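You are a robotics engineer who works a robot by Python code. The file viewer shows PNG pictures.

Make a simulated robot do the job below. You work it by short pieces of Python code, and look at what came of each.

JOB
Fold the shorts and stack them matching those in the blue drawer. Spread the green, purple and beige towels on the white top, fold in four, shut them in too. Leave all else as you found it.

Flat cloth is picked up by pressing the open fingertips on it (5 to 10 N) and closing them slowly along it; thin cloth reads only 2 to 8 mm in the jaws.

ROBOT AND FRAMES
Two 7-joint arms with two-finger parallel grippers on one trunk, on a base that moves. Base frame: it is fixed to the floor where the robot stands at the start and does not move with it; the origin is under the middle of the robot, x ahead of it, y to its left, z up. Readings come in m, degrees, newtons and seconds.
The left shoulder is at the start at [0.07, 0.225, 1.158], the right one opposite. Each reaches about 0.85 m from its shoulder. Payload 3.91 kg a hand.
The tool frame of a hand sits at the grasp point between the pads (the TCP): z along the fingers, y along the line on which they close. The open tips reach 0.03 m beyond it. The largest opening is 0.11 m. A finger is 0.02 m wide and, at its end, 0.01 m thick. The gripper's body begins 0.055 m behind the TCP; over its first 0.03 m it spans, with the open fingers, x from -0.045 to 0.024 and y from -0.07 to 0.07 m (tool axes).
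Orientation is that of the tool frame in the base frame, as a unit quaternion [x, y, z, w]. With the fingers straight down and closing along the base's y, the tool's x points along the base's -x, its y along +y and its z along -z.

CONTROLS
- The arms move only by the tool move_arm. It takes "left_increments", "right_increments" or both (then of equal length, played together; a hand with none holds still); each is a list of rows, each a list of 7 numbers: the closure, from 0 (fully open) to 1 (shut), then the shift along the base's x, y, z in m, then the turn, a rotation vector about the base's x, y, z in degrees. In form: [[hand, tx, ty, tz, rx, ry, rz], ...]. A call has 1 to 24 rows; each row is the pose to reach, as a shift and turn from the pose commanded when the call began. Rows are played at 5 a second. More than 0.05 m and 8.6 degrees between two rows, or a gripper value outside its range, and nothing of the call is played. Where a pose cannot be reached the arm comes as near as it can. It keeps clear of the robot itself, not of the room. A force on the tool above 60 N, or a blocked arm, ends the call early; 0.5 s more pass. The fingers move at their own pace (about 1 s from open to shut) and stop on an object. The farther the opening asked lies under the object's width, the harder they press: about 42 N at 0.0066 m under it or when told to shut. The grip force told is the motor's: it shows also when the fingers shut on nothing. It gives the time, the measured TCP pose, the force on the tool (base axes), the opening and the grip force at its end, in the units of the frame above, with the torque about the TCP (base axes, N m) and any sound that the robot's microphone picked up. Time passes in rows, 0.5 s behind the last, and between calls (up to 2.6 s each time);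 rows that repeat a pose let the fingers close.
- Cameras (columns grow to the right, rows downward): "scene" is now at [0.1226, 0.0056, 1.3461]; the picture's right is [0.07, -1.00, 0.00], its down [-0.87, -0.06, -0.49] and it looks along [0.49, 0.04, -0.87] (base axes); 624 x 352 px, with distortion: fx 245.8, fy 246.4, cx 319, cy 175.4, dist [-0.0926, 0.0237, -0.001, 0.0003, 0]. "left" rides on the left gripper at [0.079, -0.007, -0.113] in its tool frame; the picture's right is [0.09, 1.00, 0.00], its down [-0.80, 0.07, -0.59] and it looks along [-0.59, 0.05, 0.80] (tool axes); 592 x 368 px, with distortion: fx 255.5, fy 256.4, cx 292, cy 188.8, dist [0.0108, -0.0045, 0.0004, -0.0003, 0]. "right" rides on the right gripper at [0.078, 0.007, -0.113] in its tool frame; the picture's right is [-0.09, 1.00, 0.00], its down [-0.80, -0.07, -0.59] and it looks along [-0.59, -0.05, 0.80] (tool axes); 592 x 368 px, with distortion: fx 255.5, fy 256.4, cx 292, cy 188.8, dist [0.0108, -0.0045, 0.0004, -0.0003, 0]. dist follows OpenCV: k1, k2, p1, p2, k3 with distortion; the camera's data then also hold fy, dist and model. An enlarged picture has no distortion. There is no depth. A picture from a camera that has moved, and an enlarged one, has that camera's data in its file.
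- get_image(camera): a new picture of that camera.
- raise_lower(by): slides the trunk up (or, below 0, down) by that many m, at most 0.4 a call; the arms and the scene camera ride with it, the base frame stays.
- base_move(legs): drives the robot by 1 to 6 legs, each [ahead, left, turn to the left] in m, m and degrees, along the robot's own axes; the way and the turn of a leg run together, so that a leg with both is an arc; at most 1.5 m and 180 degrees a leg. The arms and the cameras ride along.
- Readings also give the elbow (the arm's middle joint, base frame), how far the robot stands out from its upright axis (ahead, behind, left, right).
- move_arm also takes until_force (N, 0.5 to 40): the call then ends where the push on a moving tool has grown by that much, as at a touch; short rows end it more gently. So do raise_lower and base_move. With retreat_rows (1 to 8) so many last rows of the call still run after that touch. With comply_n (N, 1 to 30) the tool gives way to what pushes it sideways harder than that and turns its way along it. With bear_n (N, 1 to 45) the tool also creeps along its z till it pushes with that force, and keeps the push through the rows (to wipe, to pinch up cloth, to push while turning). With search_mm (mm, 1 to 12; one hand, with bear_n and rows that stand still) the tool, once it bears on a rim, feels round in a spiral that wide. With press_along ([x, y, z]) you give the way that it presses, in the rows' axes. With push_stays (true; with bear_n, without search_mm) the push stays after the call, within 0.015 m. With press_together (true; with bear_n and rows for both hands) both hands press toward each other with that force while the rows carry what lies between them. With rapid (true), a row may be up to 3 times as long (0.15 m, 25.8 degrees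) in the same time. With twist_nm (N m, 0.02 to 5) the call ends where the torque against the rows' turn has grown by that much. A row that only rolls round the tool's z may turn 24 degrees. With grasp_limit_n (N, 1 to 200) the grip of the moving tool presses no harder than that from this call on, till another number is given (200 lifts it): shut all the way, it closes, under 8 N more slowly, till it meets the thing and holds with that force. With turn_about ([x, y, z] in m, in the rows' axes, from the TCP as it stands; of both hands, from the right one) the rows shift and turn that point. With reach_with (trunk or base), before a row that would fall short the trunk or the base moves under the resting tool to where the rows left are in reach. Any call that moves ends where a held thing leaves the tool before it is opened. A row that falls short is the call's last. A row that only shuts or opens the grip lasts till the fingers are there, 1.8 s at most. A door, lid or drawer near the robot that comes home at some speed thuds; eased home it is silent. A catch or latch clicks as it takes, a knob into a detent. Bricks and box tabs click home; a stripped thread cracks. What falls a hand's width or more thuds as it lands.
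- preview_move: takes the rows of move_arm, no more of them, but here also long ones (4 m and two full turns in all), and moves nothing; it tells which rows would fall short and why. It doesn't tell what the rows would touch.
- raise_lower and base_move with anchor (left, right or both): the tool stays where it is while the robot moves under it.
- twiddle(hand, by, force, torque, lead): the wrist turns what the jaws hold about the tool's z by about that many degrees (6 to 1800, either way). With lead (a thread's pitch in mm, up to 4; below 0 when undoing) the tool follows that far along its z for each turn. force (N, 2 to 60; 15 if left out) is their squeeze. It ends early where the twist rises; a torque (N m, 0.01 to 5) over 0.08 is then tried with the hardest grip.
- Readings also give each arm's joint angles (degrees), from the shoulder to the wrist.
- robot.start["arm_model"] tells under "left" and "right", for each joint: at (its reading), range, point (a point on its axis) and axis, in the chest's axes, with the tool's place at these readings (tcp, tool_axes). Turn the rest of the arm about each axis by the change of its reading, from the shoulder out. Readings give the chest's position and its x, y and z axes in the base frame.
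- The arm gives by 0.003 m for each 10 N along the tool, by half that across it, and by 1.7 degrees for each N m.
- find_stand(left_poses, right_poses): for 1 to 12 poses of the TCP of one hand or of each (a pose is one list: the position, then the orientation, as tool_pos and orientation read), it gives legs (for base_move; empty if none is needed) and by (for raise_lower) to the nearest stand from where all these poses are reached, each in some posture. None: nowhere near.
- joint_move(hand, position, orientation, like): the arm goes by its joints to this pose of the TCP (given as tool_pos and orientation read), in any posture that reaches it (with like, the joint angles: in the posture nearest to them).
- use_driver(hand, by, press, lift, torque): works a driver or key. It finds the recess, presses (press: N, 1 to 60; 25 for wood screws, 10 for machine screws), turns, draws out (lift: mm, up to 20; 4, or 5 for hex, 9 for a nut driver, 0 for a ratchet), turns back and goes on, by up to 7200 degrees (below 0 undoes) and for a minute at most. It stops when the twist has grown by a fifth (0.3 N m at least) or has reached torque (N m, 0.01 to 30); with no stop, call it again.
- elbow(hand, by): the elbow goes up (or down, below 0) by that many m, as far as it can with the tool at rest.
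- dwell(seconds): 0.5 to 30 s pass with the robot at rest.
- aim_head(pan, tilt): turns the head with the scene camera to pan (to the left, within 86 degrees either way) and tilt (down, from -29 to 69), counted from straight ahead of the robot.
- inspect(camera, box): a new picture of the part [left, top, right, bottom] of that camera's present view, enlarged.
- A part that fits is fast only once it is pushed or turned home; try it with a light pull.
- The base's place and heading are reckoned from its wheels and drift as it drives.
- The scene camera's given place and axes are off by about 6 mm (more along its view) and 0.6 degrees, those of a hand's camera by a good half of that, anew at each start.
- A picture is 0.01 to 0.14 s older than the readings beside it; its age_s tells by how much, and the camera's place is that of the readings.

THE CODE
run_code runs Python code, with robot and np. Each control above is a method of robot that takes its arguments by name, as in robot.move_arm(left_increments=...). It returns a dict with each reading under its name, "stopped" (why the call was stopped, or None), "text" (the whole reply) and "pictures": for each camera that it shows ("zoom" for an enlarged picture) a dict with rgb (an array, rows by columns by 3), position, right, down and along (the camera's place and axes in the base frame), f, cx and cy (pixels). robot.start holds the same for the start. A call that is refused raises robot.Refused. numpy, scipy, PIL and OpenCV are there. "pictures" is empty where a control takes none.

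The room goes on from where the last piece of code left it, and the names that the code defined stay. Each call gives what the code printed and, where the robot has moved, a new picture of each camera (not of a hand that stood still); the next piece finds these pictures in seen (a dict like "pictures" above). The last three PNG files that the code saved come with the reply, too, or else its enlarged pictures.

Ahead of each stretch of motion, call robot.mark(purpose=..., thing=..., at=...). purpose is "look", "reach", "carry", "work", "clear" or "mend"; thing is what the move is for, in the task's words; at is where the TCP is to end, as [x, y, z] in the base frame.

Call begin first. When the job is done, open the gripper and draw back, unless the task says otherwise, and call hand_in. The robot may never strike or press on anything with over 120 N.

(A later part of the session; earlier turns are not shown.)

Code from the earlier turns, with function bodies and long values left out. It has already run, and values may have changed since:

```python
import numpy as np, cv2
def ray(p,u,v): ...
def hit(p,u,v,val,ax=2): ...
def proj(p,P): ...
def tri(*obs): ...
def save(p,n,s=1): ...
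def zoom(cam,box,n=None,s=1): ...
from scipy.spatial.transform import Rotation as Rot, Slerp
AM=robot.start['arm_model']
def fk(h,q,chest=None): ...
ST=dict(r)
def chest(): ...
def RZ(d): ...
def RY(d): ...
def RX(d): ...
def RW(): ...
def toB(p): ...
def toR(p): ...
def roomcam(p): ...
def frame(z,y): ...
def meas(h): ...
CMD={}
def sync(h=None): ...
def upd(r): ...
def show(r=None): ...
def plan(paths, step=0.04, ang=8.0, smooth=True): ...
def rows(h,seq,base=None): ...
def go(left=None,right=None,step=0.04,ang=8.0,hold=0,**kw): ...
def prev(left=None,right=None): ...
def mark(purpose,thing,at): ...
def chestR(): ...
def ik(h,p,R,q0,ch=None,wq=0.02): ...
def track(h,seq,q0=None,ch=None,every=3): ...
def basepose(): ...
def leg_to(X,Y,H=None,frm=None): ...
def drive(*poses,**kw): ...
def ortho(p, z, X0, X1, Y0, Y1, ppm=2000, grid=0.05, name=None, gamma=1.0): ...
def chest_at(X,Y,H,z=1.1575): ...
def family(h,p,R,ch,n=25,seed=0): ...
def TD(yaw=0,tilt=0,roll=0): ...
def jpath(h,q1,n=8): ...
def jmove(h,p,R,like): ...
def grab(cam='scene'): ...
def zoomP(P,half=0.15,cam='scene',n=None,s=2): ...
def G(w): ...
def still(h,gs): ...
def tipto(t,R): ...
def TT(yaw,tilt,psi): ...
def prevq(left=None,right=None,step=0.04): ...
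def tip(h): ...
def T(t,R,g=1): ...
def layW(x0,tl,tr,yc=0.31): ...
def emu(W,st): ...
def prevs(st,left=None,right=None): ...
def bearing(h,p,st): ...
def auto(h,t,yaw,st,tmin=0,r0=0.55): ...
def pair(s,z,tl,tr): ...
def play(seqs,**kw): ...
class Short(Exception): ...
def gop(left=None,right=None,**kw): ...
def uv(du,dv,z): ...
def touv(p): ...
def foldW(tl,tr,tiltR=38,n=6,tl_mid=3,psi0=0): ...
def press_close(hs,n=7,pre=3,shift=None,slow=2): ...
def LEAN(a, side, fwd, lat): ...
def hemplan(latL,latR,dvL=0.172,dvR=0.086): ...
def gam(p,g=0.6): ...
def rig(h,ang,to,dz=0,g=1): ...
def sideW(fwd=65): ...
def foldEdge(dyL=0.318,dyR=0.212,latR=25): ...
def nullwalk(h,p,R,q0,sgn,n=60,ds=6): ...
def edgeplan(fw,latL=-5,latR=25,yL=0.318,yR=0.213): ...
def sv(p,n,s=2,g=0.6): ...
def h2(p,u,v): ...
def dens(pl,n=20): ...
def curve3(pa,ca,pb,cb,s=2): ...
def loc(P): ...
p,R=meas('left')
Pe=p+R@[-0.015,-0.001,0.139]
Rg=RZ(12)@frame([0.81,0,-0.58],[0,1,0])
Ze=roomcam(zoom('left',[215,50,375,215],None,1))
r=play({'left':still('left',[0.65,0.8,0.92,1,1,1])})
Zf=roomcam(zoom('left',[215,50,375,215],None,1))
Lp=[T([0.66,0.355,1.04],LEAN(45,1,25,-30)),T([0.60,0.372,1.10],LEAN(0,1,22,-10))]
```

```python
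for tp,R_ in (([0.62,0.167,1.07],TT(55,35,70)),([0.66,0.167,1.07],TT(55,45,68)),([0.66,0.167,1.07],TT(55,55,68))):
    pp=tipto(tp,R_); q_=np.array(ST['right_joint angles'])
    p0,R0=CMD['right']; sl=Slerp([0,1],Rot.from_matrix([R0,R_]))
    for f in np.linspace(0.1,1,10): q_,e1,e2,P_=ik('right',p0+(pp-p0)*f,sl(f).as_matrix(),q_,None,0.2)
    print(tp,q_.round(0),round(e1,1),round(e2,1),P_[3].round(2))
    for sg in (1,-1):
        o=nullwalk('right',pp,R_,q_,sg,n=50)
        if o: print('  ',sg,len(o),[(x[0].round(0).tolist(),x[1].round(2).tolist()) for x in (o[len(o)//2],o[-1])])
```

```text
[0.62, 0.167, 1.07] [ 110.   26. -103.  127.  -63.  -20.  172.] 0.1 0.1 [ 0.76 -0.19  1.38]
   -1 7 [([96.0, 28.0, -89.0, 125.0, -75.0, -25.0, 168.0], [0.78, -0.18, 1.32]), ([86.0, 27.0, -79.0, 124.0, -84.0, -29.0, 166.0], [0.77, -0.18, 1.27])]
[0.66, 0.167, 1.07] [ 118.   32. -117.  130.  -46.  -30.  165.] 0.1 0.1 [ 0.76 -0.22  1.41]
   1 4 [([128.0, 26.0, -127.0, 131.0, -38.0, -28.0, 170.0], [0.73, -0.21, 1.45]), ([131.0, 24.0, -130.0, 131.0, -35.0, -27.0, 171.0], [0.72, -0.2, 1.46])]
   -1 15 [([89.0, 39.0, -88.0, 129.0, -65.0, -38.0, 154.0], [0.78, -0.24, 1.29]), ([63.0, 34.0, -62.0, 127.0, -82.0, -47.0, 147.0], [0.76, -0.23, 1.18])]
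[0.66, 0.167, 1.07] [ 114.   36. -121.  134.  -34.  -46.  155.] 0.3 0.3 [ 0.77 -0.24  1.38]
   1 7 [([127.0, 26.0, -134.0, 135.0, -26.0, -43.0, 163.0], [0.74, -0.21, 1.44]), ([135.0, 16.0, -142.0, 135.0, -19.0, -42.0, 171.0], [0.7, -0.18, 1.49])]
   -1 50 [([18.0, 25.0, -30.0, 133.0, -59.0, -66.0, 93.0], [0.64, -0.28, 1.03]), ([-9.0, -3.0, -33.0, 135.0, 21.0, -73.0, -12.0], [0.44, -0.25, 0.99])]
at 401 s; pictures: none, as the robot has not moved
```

```python
Lp=[T([0.685,0.36,1.03],LEAN(45,1,25,-30)),T([0.66,0.372,1.075],LEAN(0,1,22,-10))]
Rp=[T([0.70,0.215,1.125],TT(48,32,65)),T([0.66,0.175,1.075],TT(55,56,68))]
mark('mend','shorts',Rp[-1][0])
r=gop(left=Lp,right=Rp,step=0.025,ang=7); show(r)
r=upd(robot.elbow(hand='right',by=-0.38)); sync('right'); show(r)
Za=roomcam(zoom('scene',[270,80,420,210],None,1)); sv(Za,'Za.png',2,0.8)
```

```text
> left joints allow a turn about the tool's z of: [200.0, -170.0]
  > right joints allow a turn about the tool's z of: [160.0, -350.0]
left p [0.6507 0.376  1.1027] z [ 0.37 -0.17 -0.91] y [ 0.93 -0.    0.38] F [1.3, 0.0, -0.4] w 0.003 gf 41.3 q [114.6, 41.6, -116.7, 87.3, -56.0, 24.9, 12.0] el [0.26 0.37 1.38]
right p [0.6523 0.1506 1.0921] z [ 0.31  0.77 -0.56] y [-0.85  0.49  0.19] F [1.4, 3.0, 2.7] w 0.002 gf 17.2 q [111.4, 36.8, -118.2, 134.1, -35.9, -46.5, 153.8] el [ 0.77 -0.24  1.37]
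t 404.5 base [ 0.2878 -0.128 ] 38.2 chest z 1.2886 [0.64, 0.26, 0.49, 0.46]
left p [0.6509 0.376  1.1026] z [ 0.37 -0.17 -0.91] y [0.93 0.   0.38] F [1.7, -0.2, -0.3] w 0.003 gf 42.5 q [114.5, 41.5, -116.7, 87.1, -55.9, 24.9, 12.0] el [0.26 0.37 1.38]
right p [0.6526 0.1511 1.0915] z [ 0.31  0.77 -0.56] y [-0.85  0.48  0.19] F [0.7, 1.5, 4.2] w 0.002 gf 17.5 q [9.7, 16.6, -25.4, 133.2, -48.3, -69.6, 72.6] el [ 0.58 -0.28  1.01]
t 407.8 base [ 0.2877 -0.128 ] 38.2 chest z 1.289 [0.64, 0.26, 0.49, 0.37]
at 408 s; pictures: scene, right, left, Za.png
```

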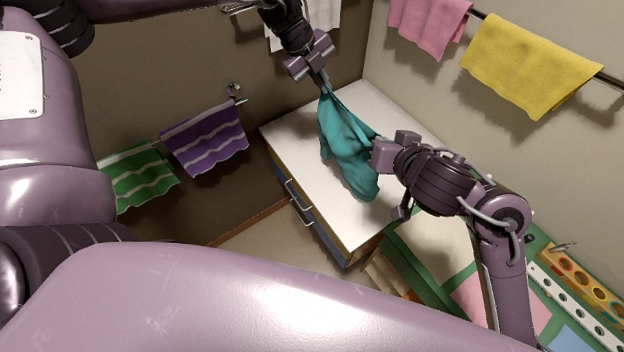

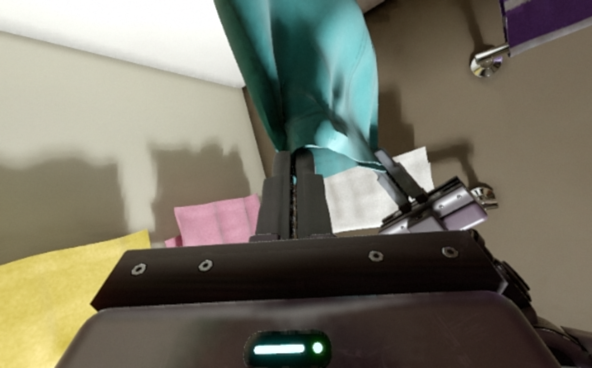

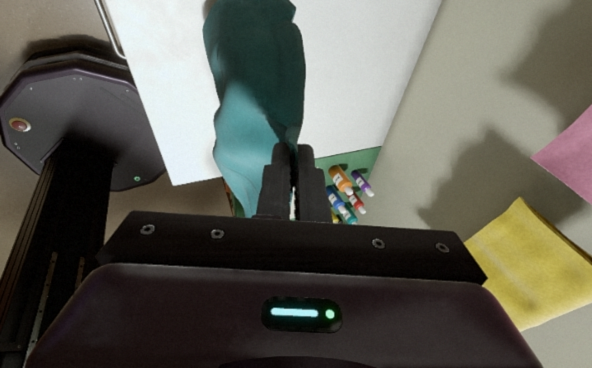

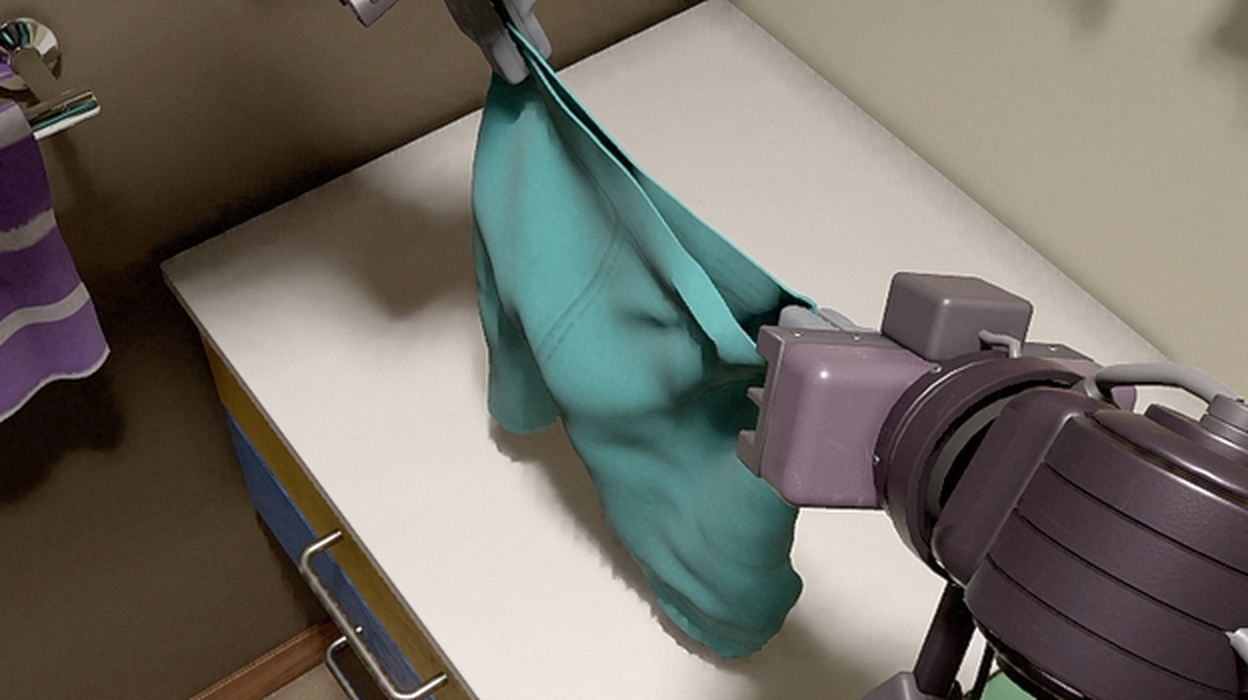

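```python
yL,yR=0.380,0.172
def layplan(X0,yw=10):
    pts=[(0.58,1.09,22,-10,30,52,75),(X0+0.01,1.07,20,-8,yw+10,48,82),(X0,0.99,15,-5,yw,42,82),(X0,0.90,12,-3,yw,35,82),(0.545,0.83,12,0,yw,28,78),(0.63,0.80,14,3,yw,22,72),(0.76,0.785,22,8,yw,20,62)]
    Lp=[T([X,yL,z],LEAN(0,1,fl,ll)) for X,z,fl,ll,y_,t_,ps in pts]; Rp=[T([X,yR,z],TT(y_,t_,ps)) for X,z,fl,ll,y_,t_,ps in pts]
    return Lp,Rp
for X0 in (0.49,0.51,0.53):
    Lp,Rp=layplan(X0); print(X0,prevq(Lp,Rp)[:300])
```

```text
0.49 right hand would fall short: row 7, 8, 9, 10, 11, 12, 13, 14, 15, 16, 17, 18 (row 7: the arm would meet the robot's body; short by 0.025 m and 4.0 degrees; another posture of the arm reaches the last pose; with reach_with the robot looks for a place from which the rows are in reach)
0.51 right hand would fall short: row 5, 6, 7, 8, 9, 10, 11, 12, 13, 14, 15, 16, 17 (row 5: the arm would meet the robot's body; short by 0.023 m and 5.0 degrees; another posture of the arm reaches the last pose; with reach_with the robot looks for a place from which the rows are in reach)
0.53 right hand would fall short: row 5, 7, 8, 9, 10, 11, 12, 13, 14, 15, 16, 17 (row 5: the arm would meet the robot's body; short by 0.023 m and 8.0 degrees; another posture of the arm reaches the last pose; with reach_with the robot looks for a place from which the rows are in reach)
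at 409 s; pictures: scene
```

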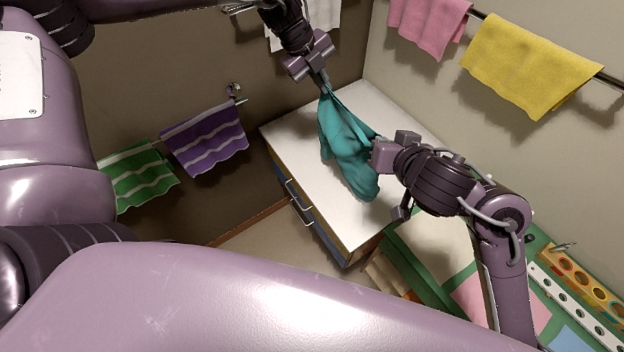

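```python
def layplan(X0,yw=10,ps=110,tl=50):
    pts=[(0.59,1.09,22,-10,35,54,ps-20),(X0+0.01,1.07,20,-8,yw+10,tl+3,ps),(X0,0.99,15,-5,yw,tl,ps),(X0,0.90,12,-3,yw,tl-5,ps),(0.55,0.83,12,0,yw,tl-12,ps),(0.63,0.80,14,3,yw,tl-22,ps-15),(0.76,0.785,22,8,yw,22,70)]
    Lp=[T([X,yL,z],LEAN(0,1,fl,ll)) for X,z,fl,ll,y_,t_,ps_ in pts]; Rp=[T([X,yR,z],TT(y_,t_,ps_)) for X,z,fl,ll,y_,t_,ps_ in pts]
    return Lp,Rp
for ps,tl in ((100,50),(115,50),(130,50),(120,40)):
    Lp,Rp=layplan(0.505,10,ps,tl); print(ps,tl,prevq(Lp,Rp)[:200])
```

```text
100 50 every row is in reach
115 50 every row is in reach
130 50 every row is in reach
120 40 right hand would fall short: row 8, 9, 10, 11 (row 8: joint 5, 7 at its end (1 is at the shoulder); short by 0.005 m and 2.0 degrees; another posture of the arm reaches the last pose; with reach_with
at 409 s; pictures: scene
```

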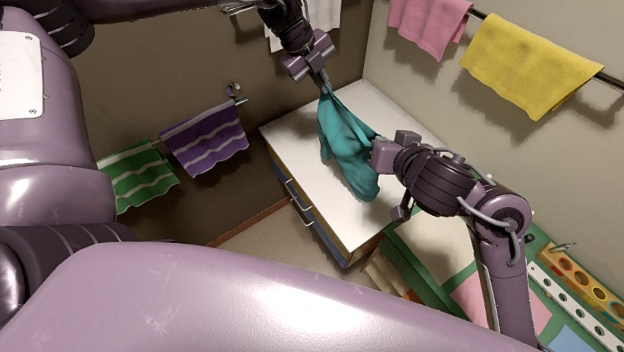

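```python
Lp,Rp=layplan(0.50,10,103,50)
Rp=[(p+[0,d,0],R,g) for (p,R,g),d in zip(Rp,(0.009,0.009,0.008,0.007,0.005,0.003,0.001))]
mark('carry','shorts',Rp[-1][0])
r=gop(left=Lp,right=Rp,step=0.025); show(r)
Z39=zoomP([0.66,0.28,0.76],(0.2,0.24),n='Z39.png')
ortho(Z39,0.765,0.46,0.88,0.02,0.54,ppm=2200,grid=0.05,name='o1.png',gamma=0.8);
```

```text
> left joints allow a turn about the tool's z of: [200.0, -300.0]
  > right joints allow a turn about the tool's z of: [130.0, -360.0]
left p [0.7525 0.3742 0.813 ] z [ 0.37  0.14 -0.92] y [ 0.93 -0.01  0.37] F [0.3, -0.9, 0.4] w 0.003 gf 41.8 q [75.0, 10.1, -116.9, 44.1, -36.9, 0.1, 5.0] el [0.41 0.3  1.2 ]
right p [0.7572 0.1618 0.8137] z [ 0.12  0.35 -0.93] y [-0.2   0.92  0.33] F [-0.9, 2.1, 2.2] w 0.002 gf 17.3 q [34.4, 22.8, -50.2, 77.2, -52.2, -45.8, 126.9] el [ 0.68 -0.23  1.06]
t 416.9 base [ 0.2878 -0.128 ] 38.2 chest z 1.2895 [0.71, 0.26, 0.34, 0.41]
at 417 s; pictures: scene, right, left, Z39.png, o1.png
```

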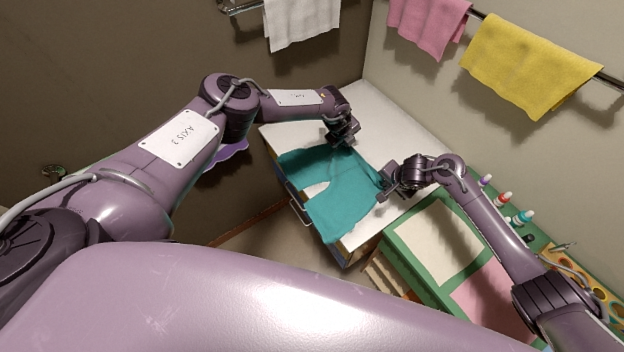

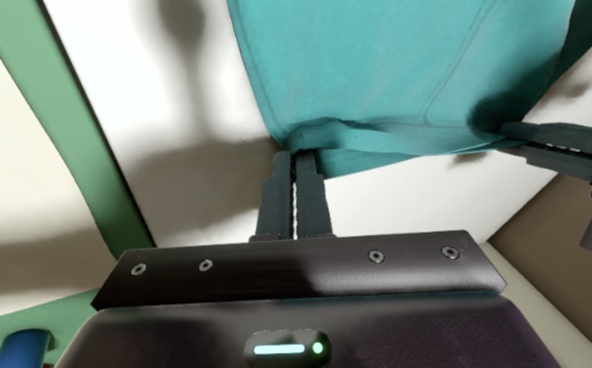

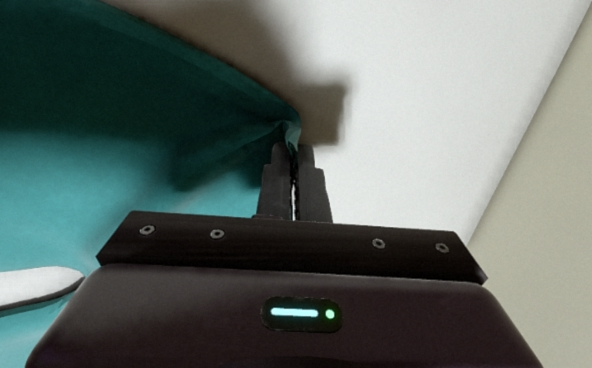

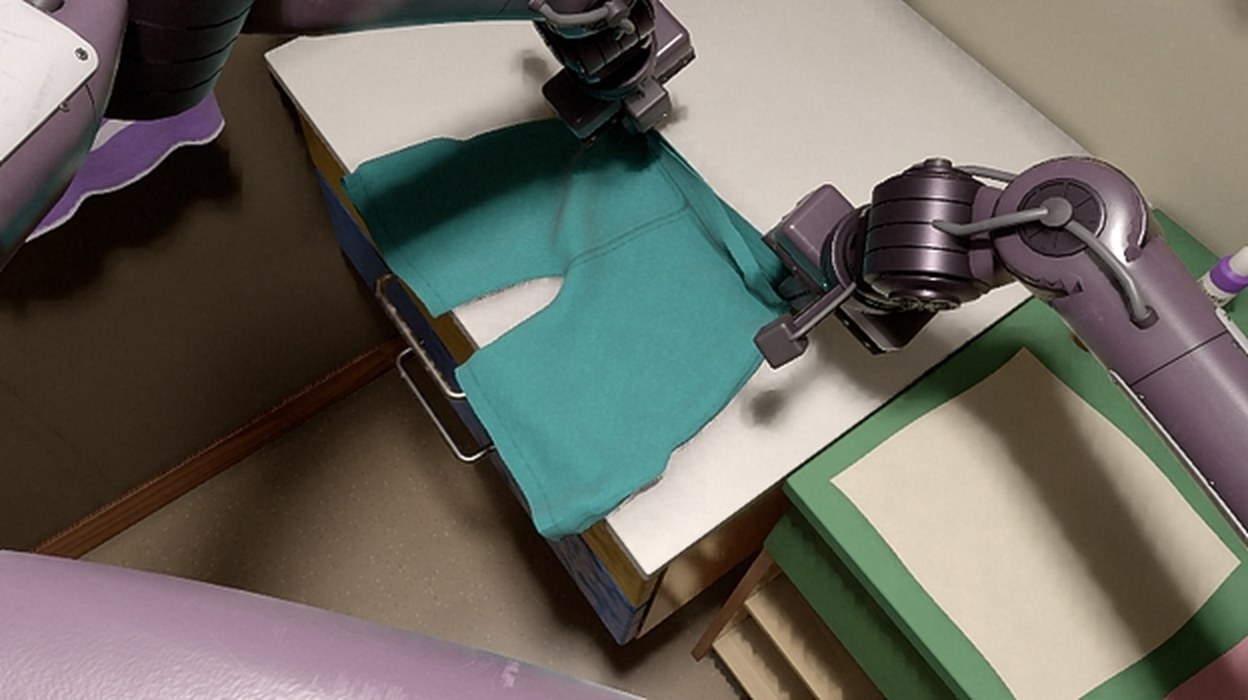

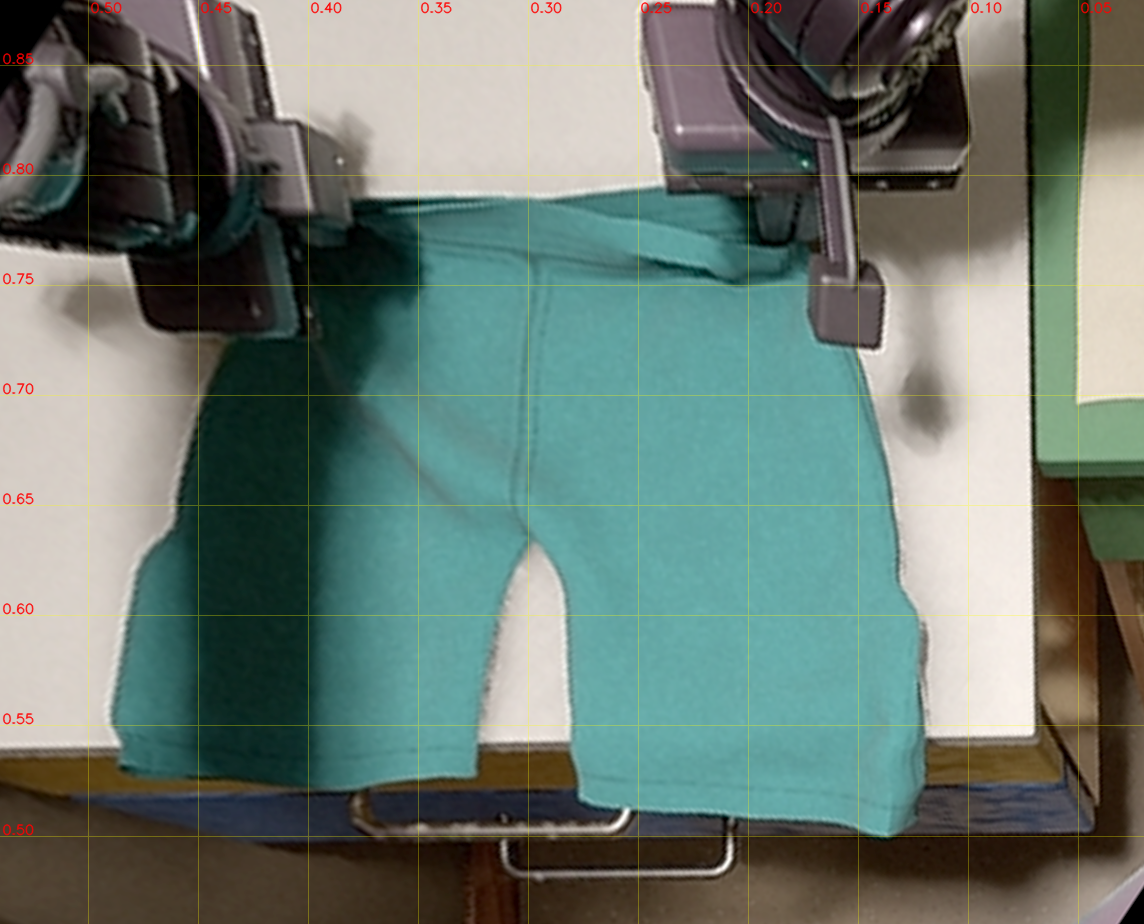

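```python
def ROLL(a_,fwd,roll):
    # fingers along bearing a_, fwd degrees up from straight down; roll 0 = camera left, 90 = camera on top, 180 = camera right, -90 = camera below
    return LEAN(a_,1,fwd,0)@RZ(roll)
print(ROLL(0,60,90)[:,0].round(2),ROLL(0,60,180)[:,0].round(2))
rel=[T([0.765,0.38,0.775],LEAN(0,1,22,8)),T([0.80,0.385,0.777],LEAN(0,1,24,8),G(0.02)),T([0.79,0.39,0.82],LEAN(0,1,26,6),G(0.04))]
def seqL(r0,r1,fw,a0=0):
    W_=rel+[T([0.62,0.42,0.87],ROLL(a0,40,r0/2),G(0.06)),T([0.49,0.43,0.80],ROLL(a0,fw,r0),G(0.06)),T([0.535,0.43,0.762],ROLL(a0,fw,r0),G(0.06)),T([0.49,0.3,0.79],ROLL(a0,fw,r0),G(0.06)),T([0.535,0.14,0.762],ROLL(a0,fw,r0),G(0.06))]
    for f in (0.25,0.5,0.75,1):
        W_.append(T([0.535,0.295-0.155*np.cos(np.pi*f),0.77+0.14*np.sin(np.pi*f)],ROLL(a0,fw,r0+(r1-r0)*f)))
    return W_
for r0,r1,fw in ((0,-180,55),(0,-150,55),(170,0,55),(150,0,55)):
    print(r0,r1,fw,prevq(left=seqL(r0,r1,fw))[:260])
for y1,tl in ((-40,45),(-70,45),(-100,45),(-130,45)):
    W_=[T([0.775,0.292-0.115*np.cos(np.pi*f),0.778+0.10*np.sin(np.pi*f)],TT(10+(y1-10)*f,22+(tl-22)*min(1,1.4*f),66)) for f in (0.2,0.4,0.6,0.8,1)]
    print(y1,prevq(right=W_)[:220])
```

```text
[0.5  0.   0.87] [ 0. -1.  0.]
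0 -180 55 left hand would fall short: row 24 (row 24: joint 3, 7 at its end (1 is at the shoulder); short by 0.001 m and 7.0 degrees; another posture of the arm reaches the last pose; with reach_with the robot looks for a place from which the rows are in reach)
0 -150 55 every row is in reach
170 0 55 left hand would fall short: row 11, 12, 13, 14, 15, 16 (row 11: joint 3, 7 at its end (1 is at the shoulder); short by 0.012 m and 7.0 degrees; another posture of the arm reaches the last pose; with reach_with the robot looks for a place from which the rows ar
150 0 55 left hand would fall short: row 14, 15 (row 14: joint 3, 7 at its end (1 is at the shoulder); short by 0.05 m and 1.0 degrees; another posture of the arm reaches the last pose; with reach_with the robot looks for a place from which the rows are in reach)
-40 right hand would fall short: row 7, 8, 9 (row 7: the arm would meet the other arm; short by 0.031 m and 5.0 degrees; the last pose is in reach with the trunk moved by -0.25 m; with reach_with the robot looks for a place 
-70 right hand would fall short: row 7, 8, 9, 10, 11 (row 7: the arm would meet the other arm; short by 0.009 m and 2.0 degrees; the last pose is in reach with the trunk moved by -0.25 m; with reach_with the robot looks for 
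-100 right hand would fall short: row 9, 10, 11, 12, 13, 14, 15 (row 9: the arm would meet the other arm; short by 0.014 m and 5.0 degrees; the last pose is in reach with the trunk moved by -0.25 m; with reach_with the robot 
-130 right hand would fall short: row 10, 11, 12, 14, 15, 16, 17, 18 (row 10: the arm would meet the other arm; short by 0.005 m and 2.0 degrees; the last pose is in reach with the trunk moved by -0.25 m; with reach_with the
at 418 s; pictures: scene
```

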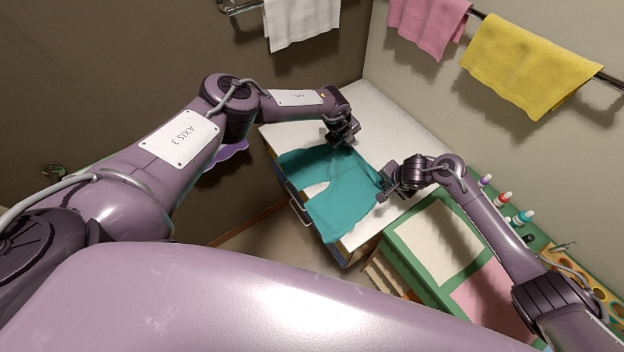

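```python
RL0=LEAN(0,1,22,8)
mark('clear','shorts',tipto([0.80,0.385,0.777],RL0))
r=gop(left=[T([0.766,0.381,0.775],RL0)],right=[T([0.768,0.173,0.778],TT(10,22,66))],step=0.012)
p,R=CMD['left']
r=play({'left':[(p,R,0.9),(p,R,G(0.02)),(p,R,G(0.02))]+[(p+[d,0.1*d,0.05*d],R,G(0.02)) for d in (0.012,0.025,0.038)]})
Re=ROLL(0,55,0)
mark('reach','shorts',tipto([0.535,0.43,0.762],Re))
r=gop(left=[T([0.795,0.39,0.815],LEAN(0,1,26,6),G(0.04)),T([0.62,0.42,0.85],ROLL(0,42,0),G(0.05)),T([0.495,0.43,0.795],Re,G(0.06))]); show(r)
Z40=zoomP([0.66,0.28,0.76],(0.2,0.24),n='Z40.png'); PL41=grab('left'); PR41=grab('right')
ortho(Z40,0.763,0.46,0.88,0.02,0.54,ppm=2200,grid=0.05,name='o1.png',gamma=0.8);
ortho(PL41,0.762,0.48,0.72,0.18,0.54,ppm=3200,grid=0.02,name='o2.png',gamma=0.8);
```

```text
> left joints allow a turn about the tool's z of: [130.0, -280.0]
left p [0.4726 0.4294 0.8127] z [ 0.82  0.   -0.58] y [ 0.58 -0.    0.82] F [2.1, 2.1, -0.7] w 0.06 gf 0.0 q [0.0, 9.0, 37.1, 76.5, -72.6, -25.9, -97.0] el [0.18 0.15 1.  ]
right p [0.7642 0.1619 0.8059] z [ 0.15  0.34 -0.93] y [-0.2   0.93  0.31] F [2.2, 1.0, 2.5] w 0.002 gf 17.4 q [35.0, 22.5, -51.5, 75.2, -49.5, -45.9, 124.8] el [ 0.68 -0.23  1.06]
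t 425.9 base [ 0.2878 -0.128 ] 38.2 chest z 1.2892 [0.58, 0.26, 0.51, 0.41]
at 426 s; pictures: scene, right, left, Z40.png, o1.png, o2.png
```

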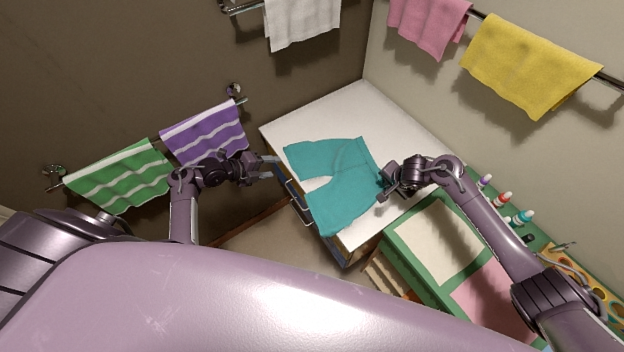

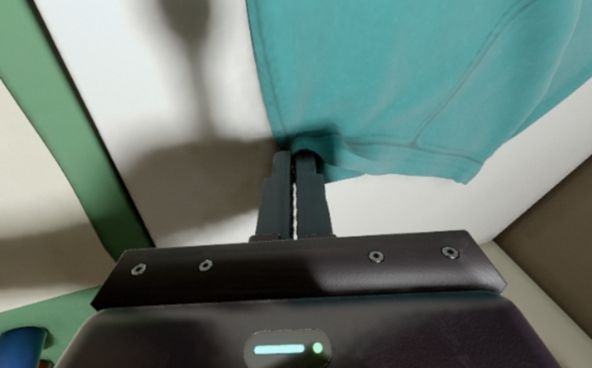

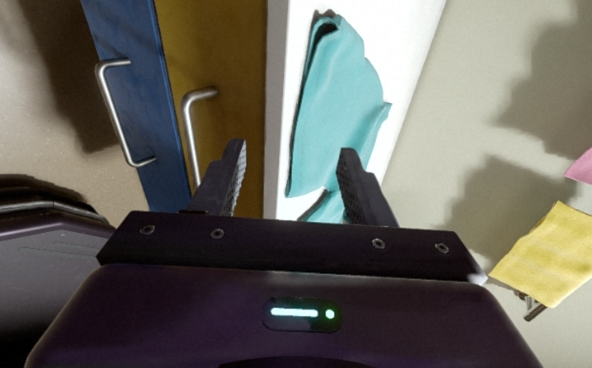

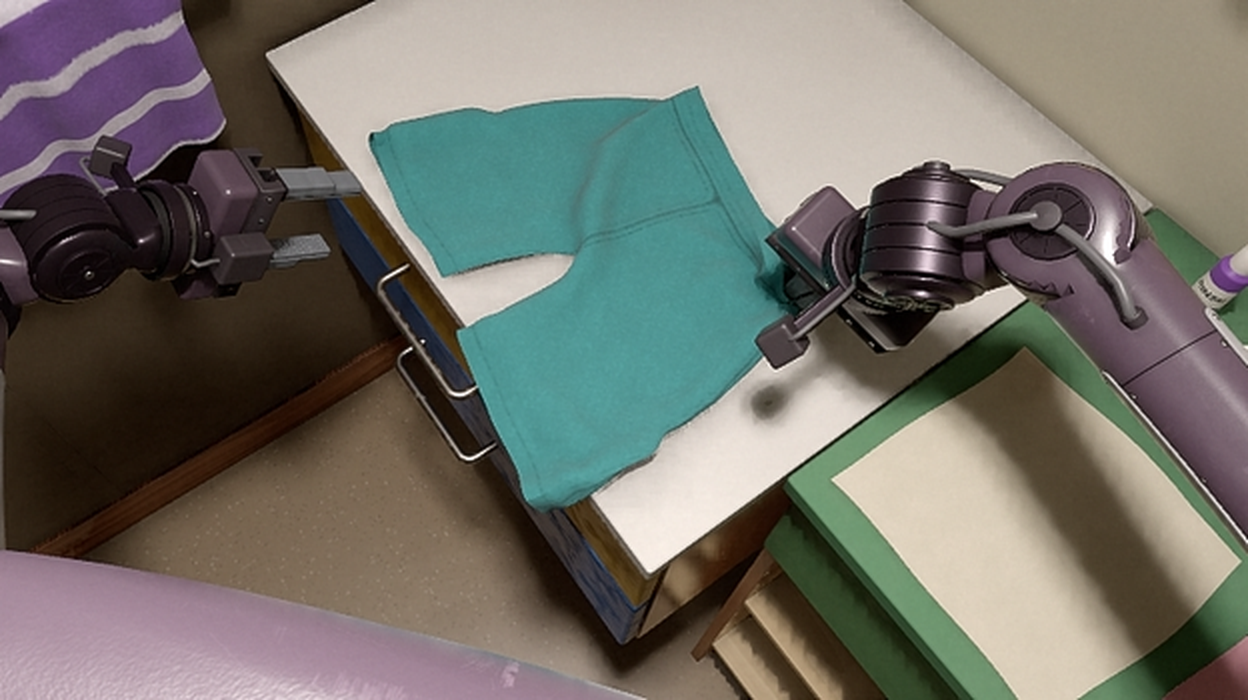

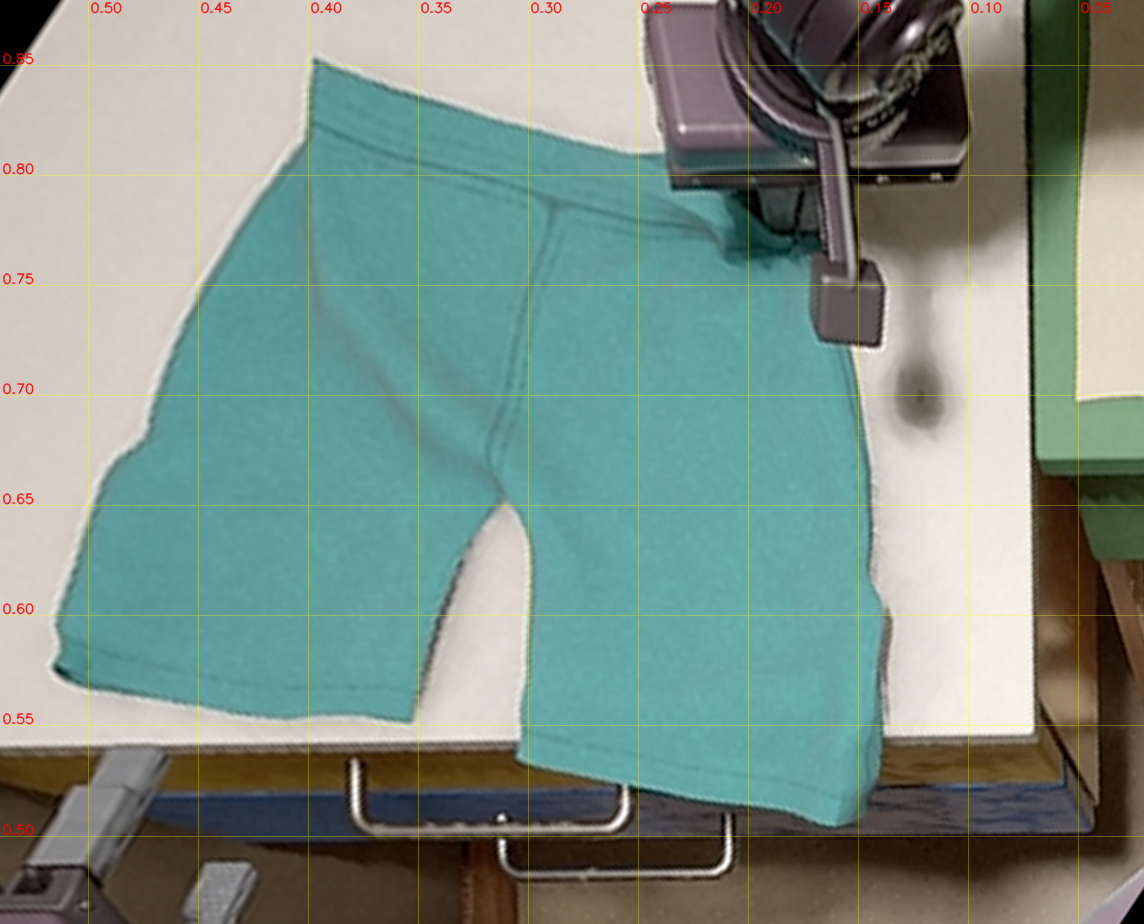

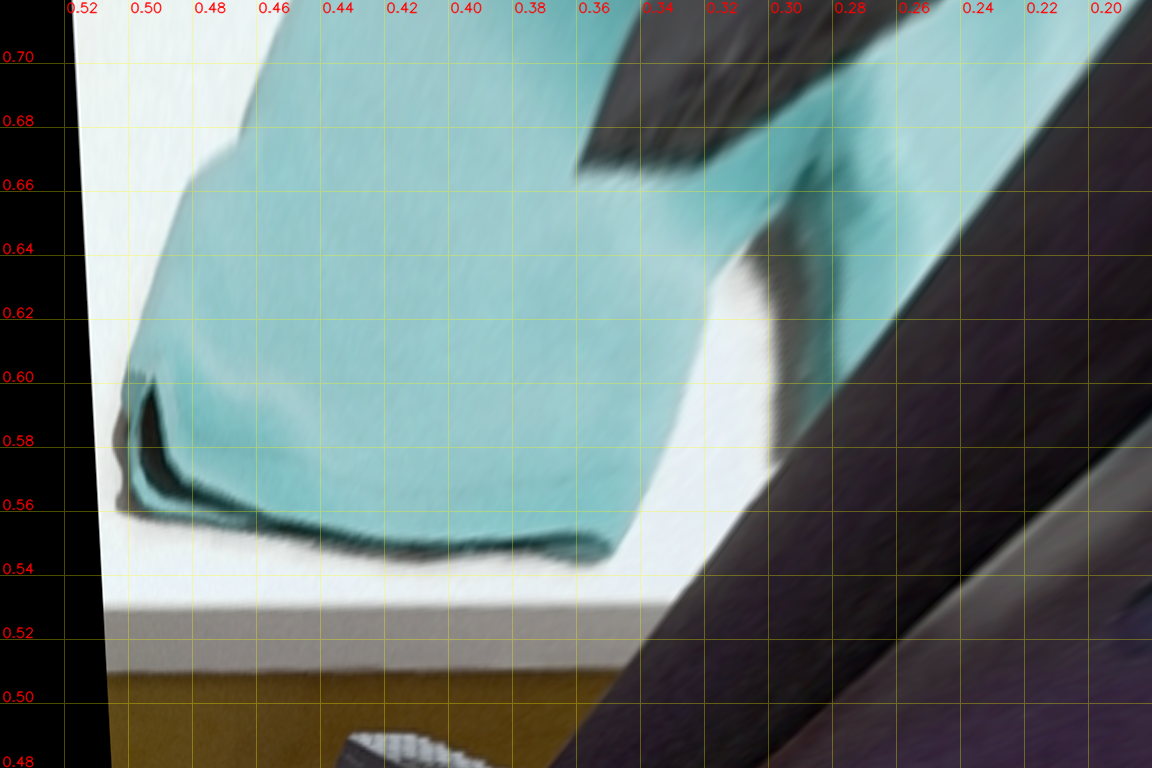

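```python
mark('reach','shorts',tipto([0.528,0.172,0.76],Re))
r=gop(left=[T([0.48,0.30,0.795],Re,G(0.07)),T([0.485,0.172,0.785],Re,G(0.075))]); show(r)
PL42=grab('left'); sv(PL42,'PL42.png',2,0.8)
Z41=zoomP([0.53,0.17,0.76],(0.07,0.08),n='Z41.png')
```

```text
> left joints allow a turn about the tool's z of: [110.0, 0.0]
left p [0.4621 0.1702 0.8023] z [ 0.82  0.   -0.57] y [ 0.57 -0.    0.82] F [3.8, 2.2, -1.1] w 0.075 gf 0.1 q [-41.8, -7.8, 12.8, 111.2, -45.9, -19.0, -106.2] el [ 0.08 -0.05  1.05]
right p [0.7642 0.1614 0.8062] z [ 0.15  0.34 -0.93] y [-0.2   0.93  0.31] F [3.9, 0.4, 2.3] w 0.002 gf 17.5 q [35.1, 22.4, -51.5, 75.0, -49.6, -45.9, 124.7] el [ 0.68 -0.23  1.06]
t 428.4 base [ 0.2878 -0.128 ] 38.2 chest z 1.289 [0.58, 0.26, 0.31, 0.41]
at 428 s; pictures: scene, left, PL42.png, Z41.png
```

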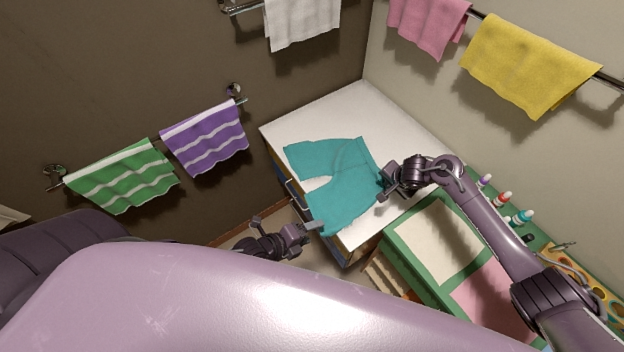

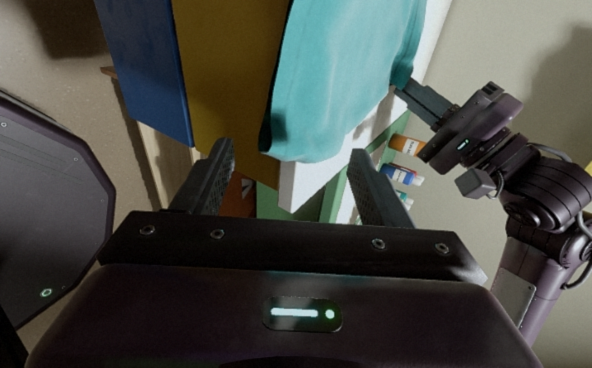

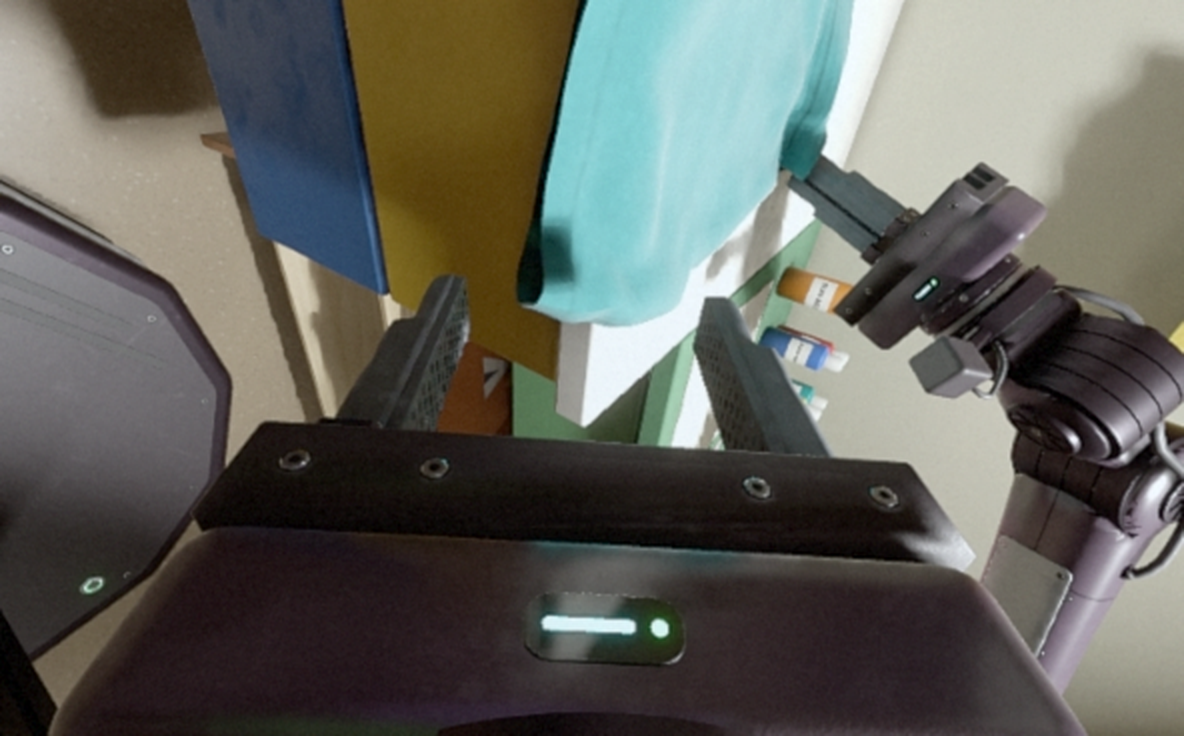

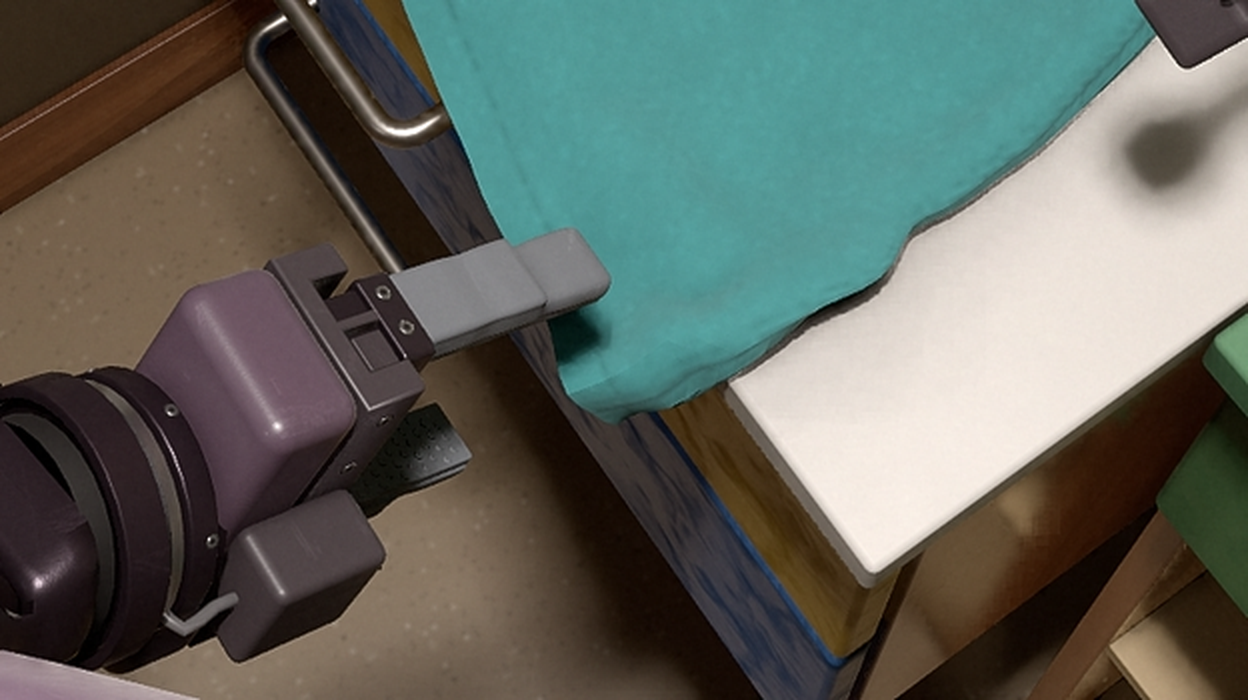

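```python
print('corner',tri(h2(Z41,608,422),h2(PL42,522,303)),tri(h2(Z41,565,395),h2(PL42,538,298)))
print('top corner',tri(h2(Z41,872,572),h2(PL42,583,425)), hit(PL42,583/2,425/2,0.76), hit(Z41,872/2,572/2,0.76))
print('edge',hit(PL42,589/2,330/2,0.76),hit(Z41,730/2,382/2,0.76))
p,R=meas('left'); print('upper tip in scene',proj(Z41,[p+R@[x_,0.0475,0.03] for x_ in(-0.009,0.009)])*2,'lower',proj(Z41,[p+R@[x_,-0.0375,0.03] for x_ in(-0.009,0.009)])*2)
for y1,tl in ((-40,45),(-70,45),(-100,45),(-130,45),(-160,45)):
    W_=[T([0.762,0.289-0.115*np.cos(np.pi*f),0.778+0.10*np.sin(np.pi*f)],TT(10+(y1-10)*f,22+(tl-22)*min(1,1.4*f),66)) for f in (0.2,0.4,0.6,0.8,1)]
    print(y1,prevq(right=W_)[:220])
```

```text
corner (array([0.5113, 0.1494, 0.7421]), [0.002957727167160498, 0.0029577271671604715]) (array([0.503 , 0.1597, 0.7564]), [0.0024923029130580116, 0.0024923029130581786])
top corner (array([0.5456, 0.0688, 0.7573]), [0.003210508445653073, 0.00321050844565285]) [0.5372 0.073  0.76  ] [0.5476 0.0704 0.76  ]
edge [0.533  0.1319 0.76  ] [0.5465 0.137  0.76  ]
upper tip in scene [[594.1731 297.9146]
 [557.1807 245.7537]] lower [[451.3926 472.0971]
 [418.1677 421.2597]]
-40 right hand would fall short: row 9 (row 9: the arm is stretched; short by 0.012 m and 2.0 degrees; the last pose is in reach with the trunk moved by -0.15 m; with reach_with the robot looks for a place from which the row
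-70 right hand would fall short: row 11 (row 11: the arm would meet the robot's body; short by 0.02 m and 5.0 degrees; the last pose is in reach with the trunk moved by -0.15 m; with reach_with the robot looks for a place fr
-100 right hand would fall short: row 14, 15 (row 14: the arm would meet the robot's body; short by 0.019 m and 7.0 degrees; the last pose is in reach with the trunk moved by -0.15 m; with reach_with the robot looks for a pla
-130 right hand would fall short: row 14, 15, 16, 17, 18 (row 14: the arm would meet the robot's body; short by 0.005 m and 2.0 degrees; the last pose is in reach with the trunk moved by -0.15 m; with reach_with the robot loo
-160 right hand would fall short: row 15, 16, 17, 18, 19, 20, 21, 22 (row 15: the arm would meet the robot's body; short by 0.014 m and 7.0 degrees; the last pose is in reach with the trunk moved by -0.15 m; with reach_with t
at 428 s; pictures: scene
```

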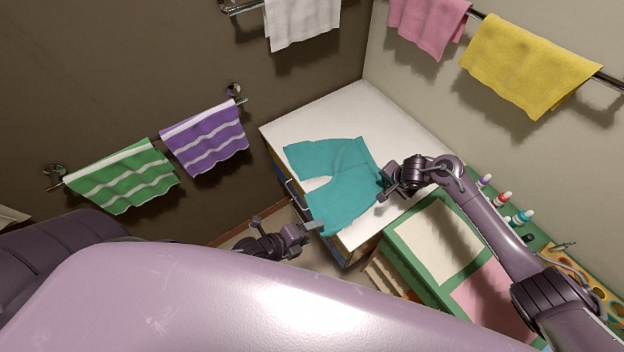

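```python
def foldLR(yc,y1,tl,ps,XW=0.76,r1=-170,fw=55):
    WL=[T([0.52,yc-0.16,0.765],ROLL(0,fw,0))]; WR=[T([XW,yc-0.115,0.778],TT(10,22,66))]
    for f in (0.17,0.33,0.5,0.67,0.83,1):
        c,s=np.cos(np.pi*f),np.sin(np.pi*f)
        WL.append(T([0.52,yc-0.158*c,0.768+0.145*s+0.008*f],ROLL(0,fw,r1*f)))
        WR.append(T([XW,yc-0.108*c,0.778+0.10*s+0.003*f],TT(10+(y1-10)*f,22+(tl-22)*min(1,1.4*f),66+(ps-66)*f)))
    return WL,WR
for yc,y1,tl,ps in ((0.265,-115,45,66),(0.265,-115,50,75),(0.265,-115,45,80),(0.265,-80,45,80),(0.265,-140,48,80)):
    WL,WR=foldLR(yc,y1,tl,ps); print(yc,y1,tl,ps,prevq(WL,WR)[:330])
```

```text
0.265 -115 45 66 right hand would fall short: row 22, 23, 24 (row 22: the arm would meet the robot's body; short by 0.014 m and 6.0 degrees; another posture of the arm reaches the last pose; with reach_with the robot looks for a place from which the rows are in reach)
0.265 -115 50 75 right hand would fall short: row 22, 23, 24 (row 22: the arm would meet the robot's body; short by 0.013 m and 5.0 degrees; another posture of the arm reaches the last pose; with reach_with the robot looks for a place from which the rows are in reach)
0.265 -115 45 80 right hand would fall short: row 21, 22, 23, 24 (row 21: the arm would meet the robot's body; short by 0.003 m and 1.0 degrees; another posture of the arm reaches the last pose; with reach_with the robot looks for a place from which the rows are in reach)
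0.265 -80 45 80 every row is in reach
0.265 -140 48 80 right hand would fall short: row 18, 19, 20, 21, 22, 23, 24 (row 18: the arm would meet the robot's body; short by 0.007 m and 4.0 degrees; another posture of the arm reaches the last pose; with reach_with the robot looks for a place from which the rows are in reach)
at 428 s; pictures: scene
```

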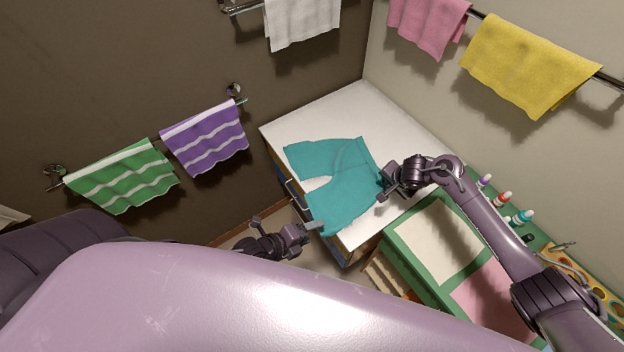

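```python
mark('reach','shorts',tipto([0.531,0.167,0.762],Re))
r=gop(left=[T([0.531,0.167,0.762],Re,G(0.07))],step=0.02)
r=play({'left':still('left',[0.5,0.65,0.8,0.92,1,1,1])}); show(r)
PL43=grab('left'); sv(PL43,'PL43.png',2,0.8)
if ST['left_grip_width']>0.0015:
    tR0=tip('right'); tL0=tip('left'); dv=tL0-tR0
    Lp=[];Rp=[]
    for f in (0.5,1):
        tR=tR0+f*np.array([-0.008,-0.022,0]); tL=tR+RZ(9.3*f)@dv+[0,0,0.004]
        Lp.append(T(tL,RZ(9.3*f)@Re)); Rp.append(T(tR,CMD['right'][1]))
    print(Lp[-1][0],Rp[-1][0],prevq(Lp,Rp))
```

```text
> left joints allow a turn about the tool's z of: [110.0, 0.0]
left p [0.5079 0.1654 0.7801] z [ 0.82  0.01 -0.57] y [ 0.57 -0.    0.82] F [4.6, 0.5, 1.5] w 0.002 gf 24.0 q [-35.6, -6.5, 5.7, 104.1, -37.6, -19.6, -108.6] el [ 0.1  -0.03  1.04]
right p [0.7643 0.1612 0.8061] z [ 0.15  0.34 -0.93] y [-0.2   0.93  0.31] F [2.3, -0.1, 3.1] w 0.002 gf 17.4 q [35.1, 22.4, -51.6, 74.9, -49.5, -45.8, 124.7] el [ 0.68 -0.23  1.06]
t 432.7 base [ 0.2878 -0.128 ] 38.2 chest z 1.2895 [0.58, 0.26, 0.29, 0.41]
[0.5028 0.1028 0.7832] [0.7554 0.1407 0.8058] every row is in reach
at 433 s; pictures: scene, left, PL43.png
```

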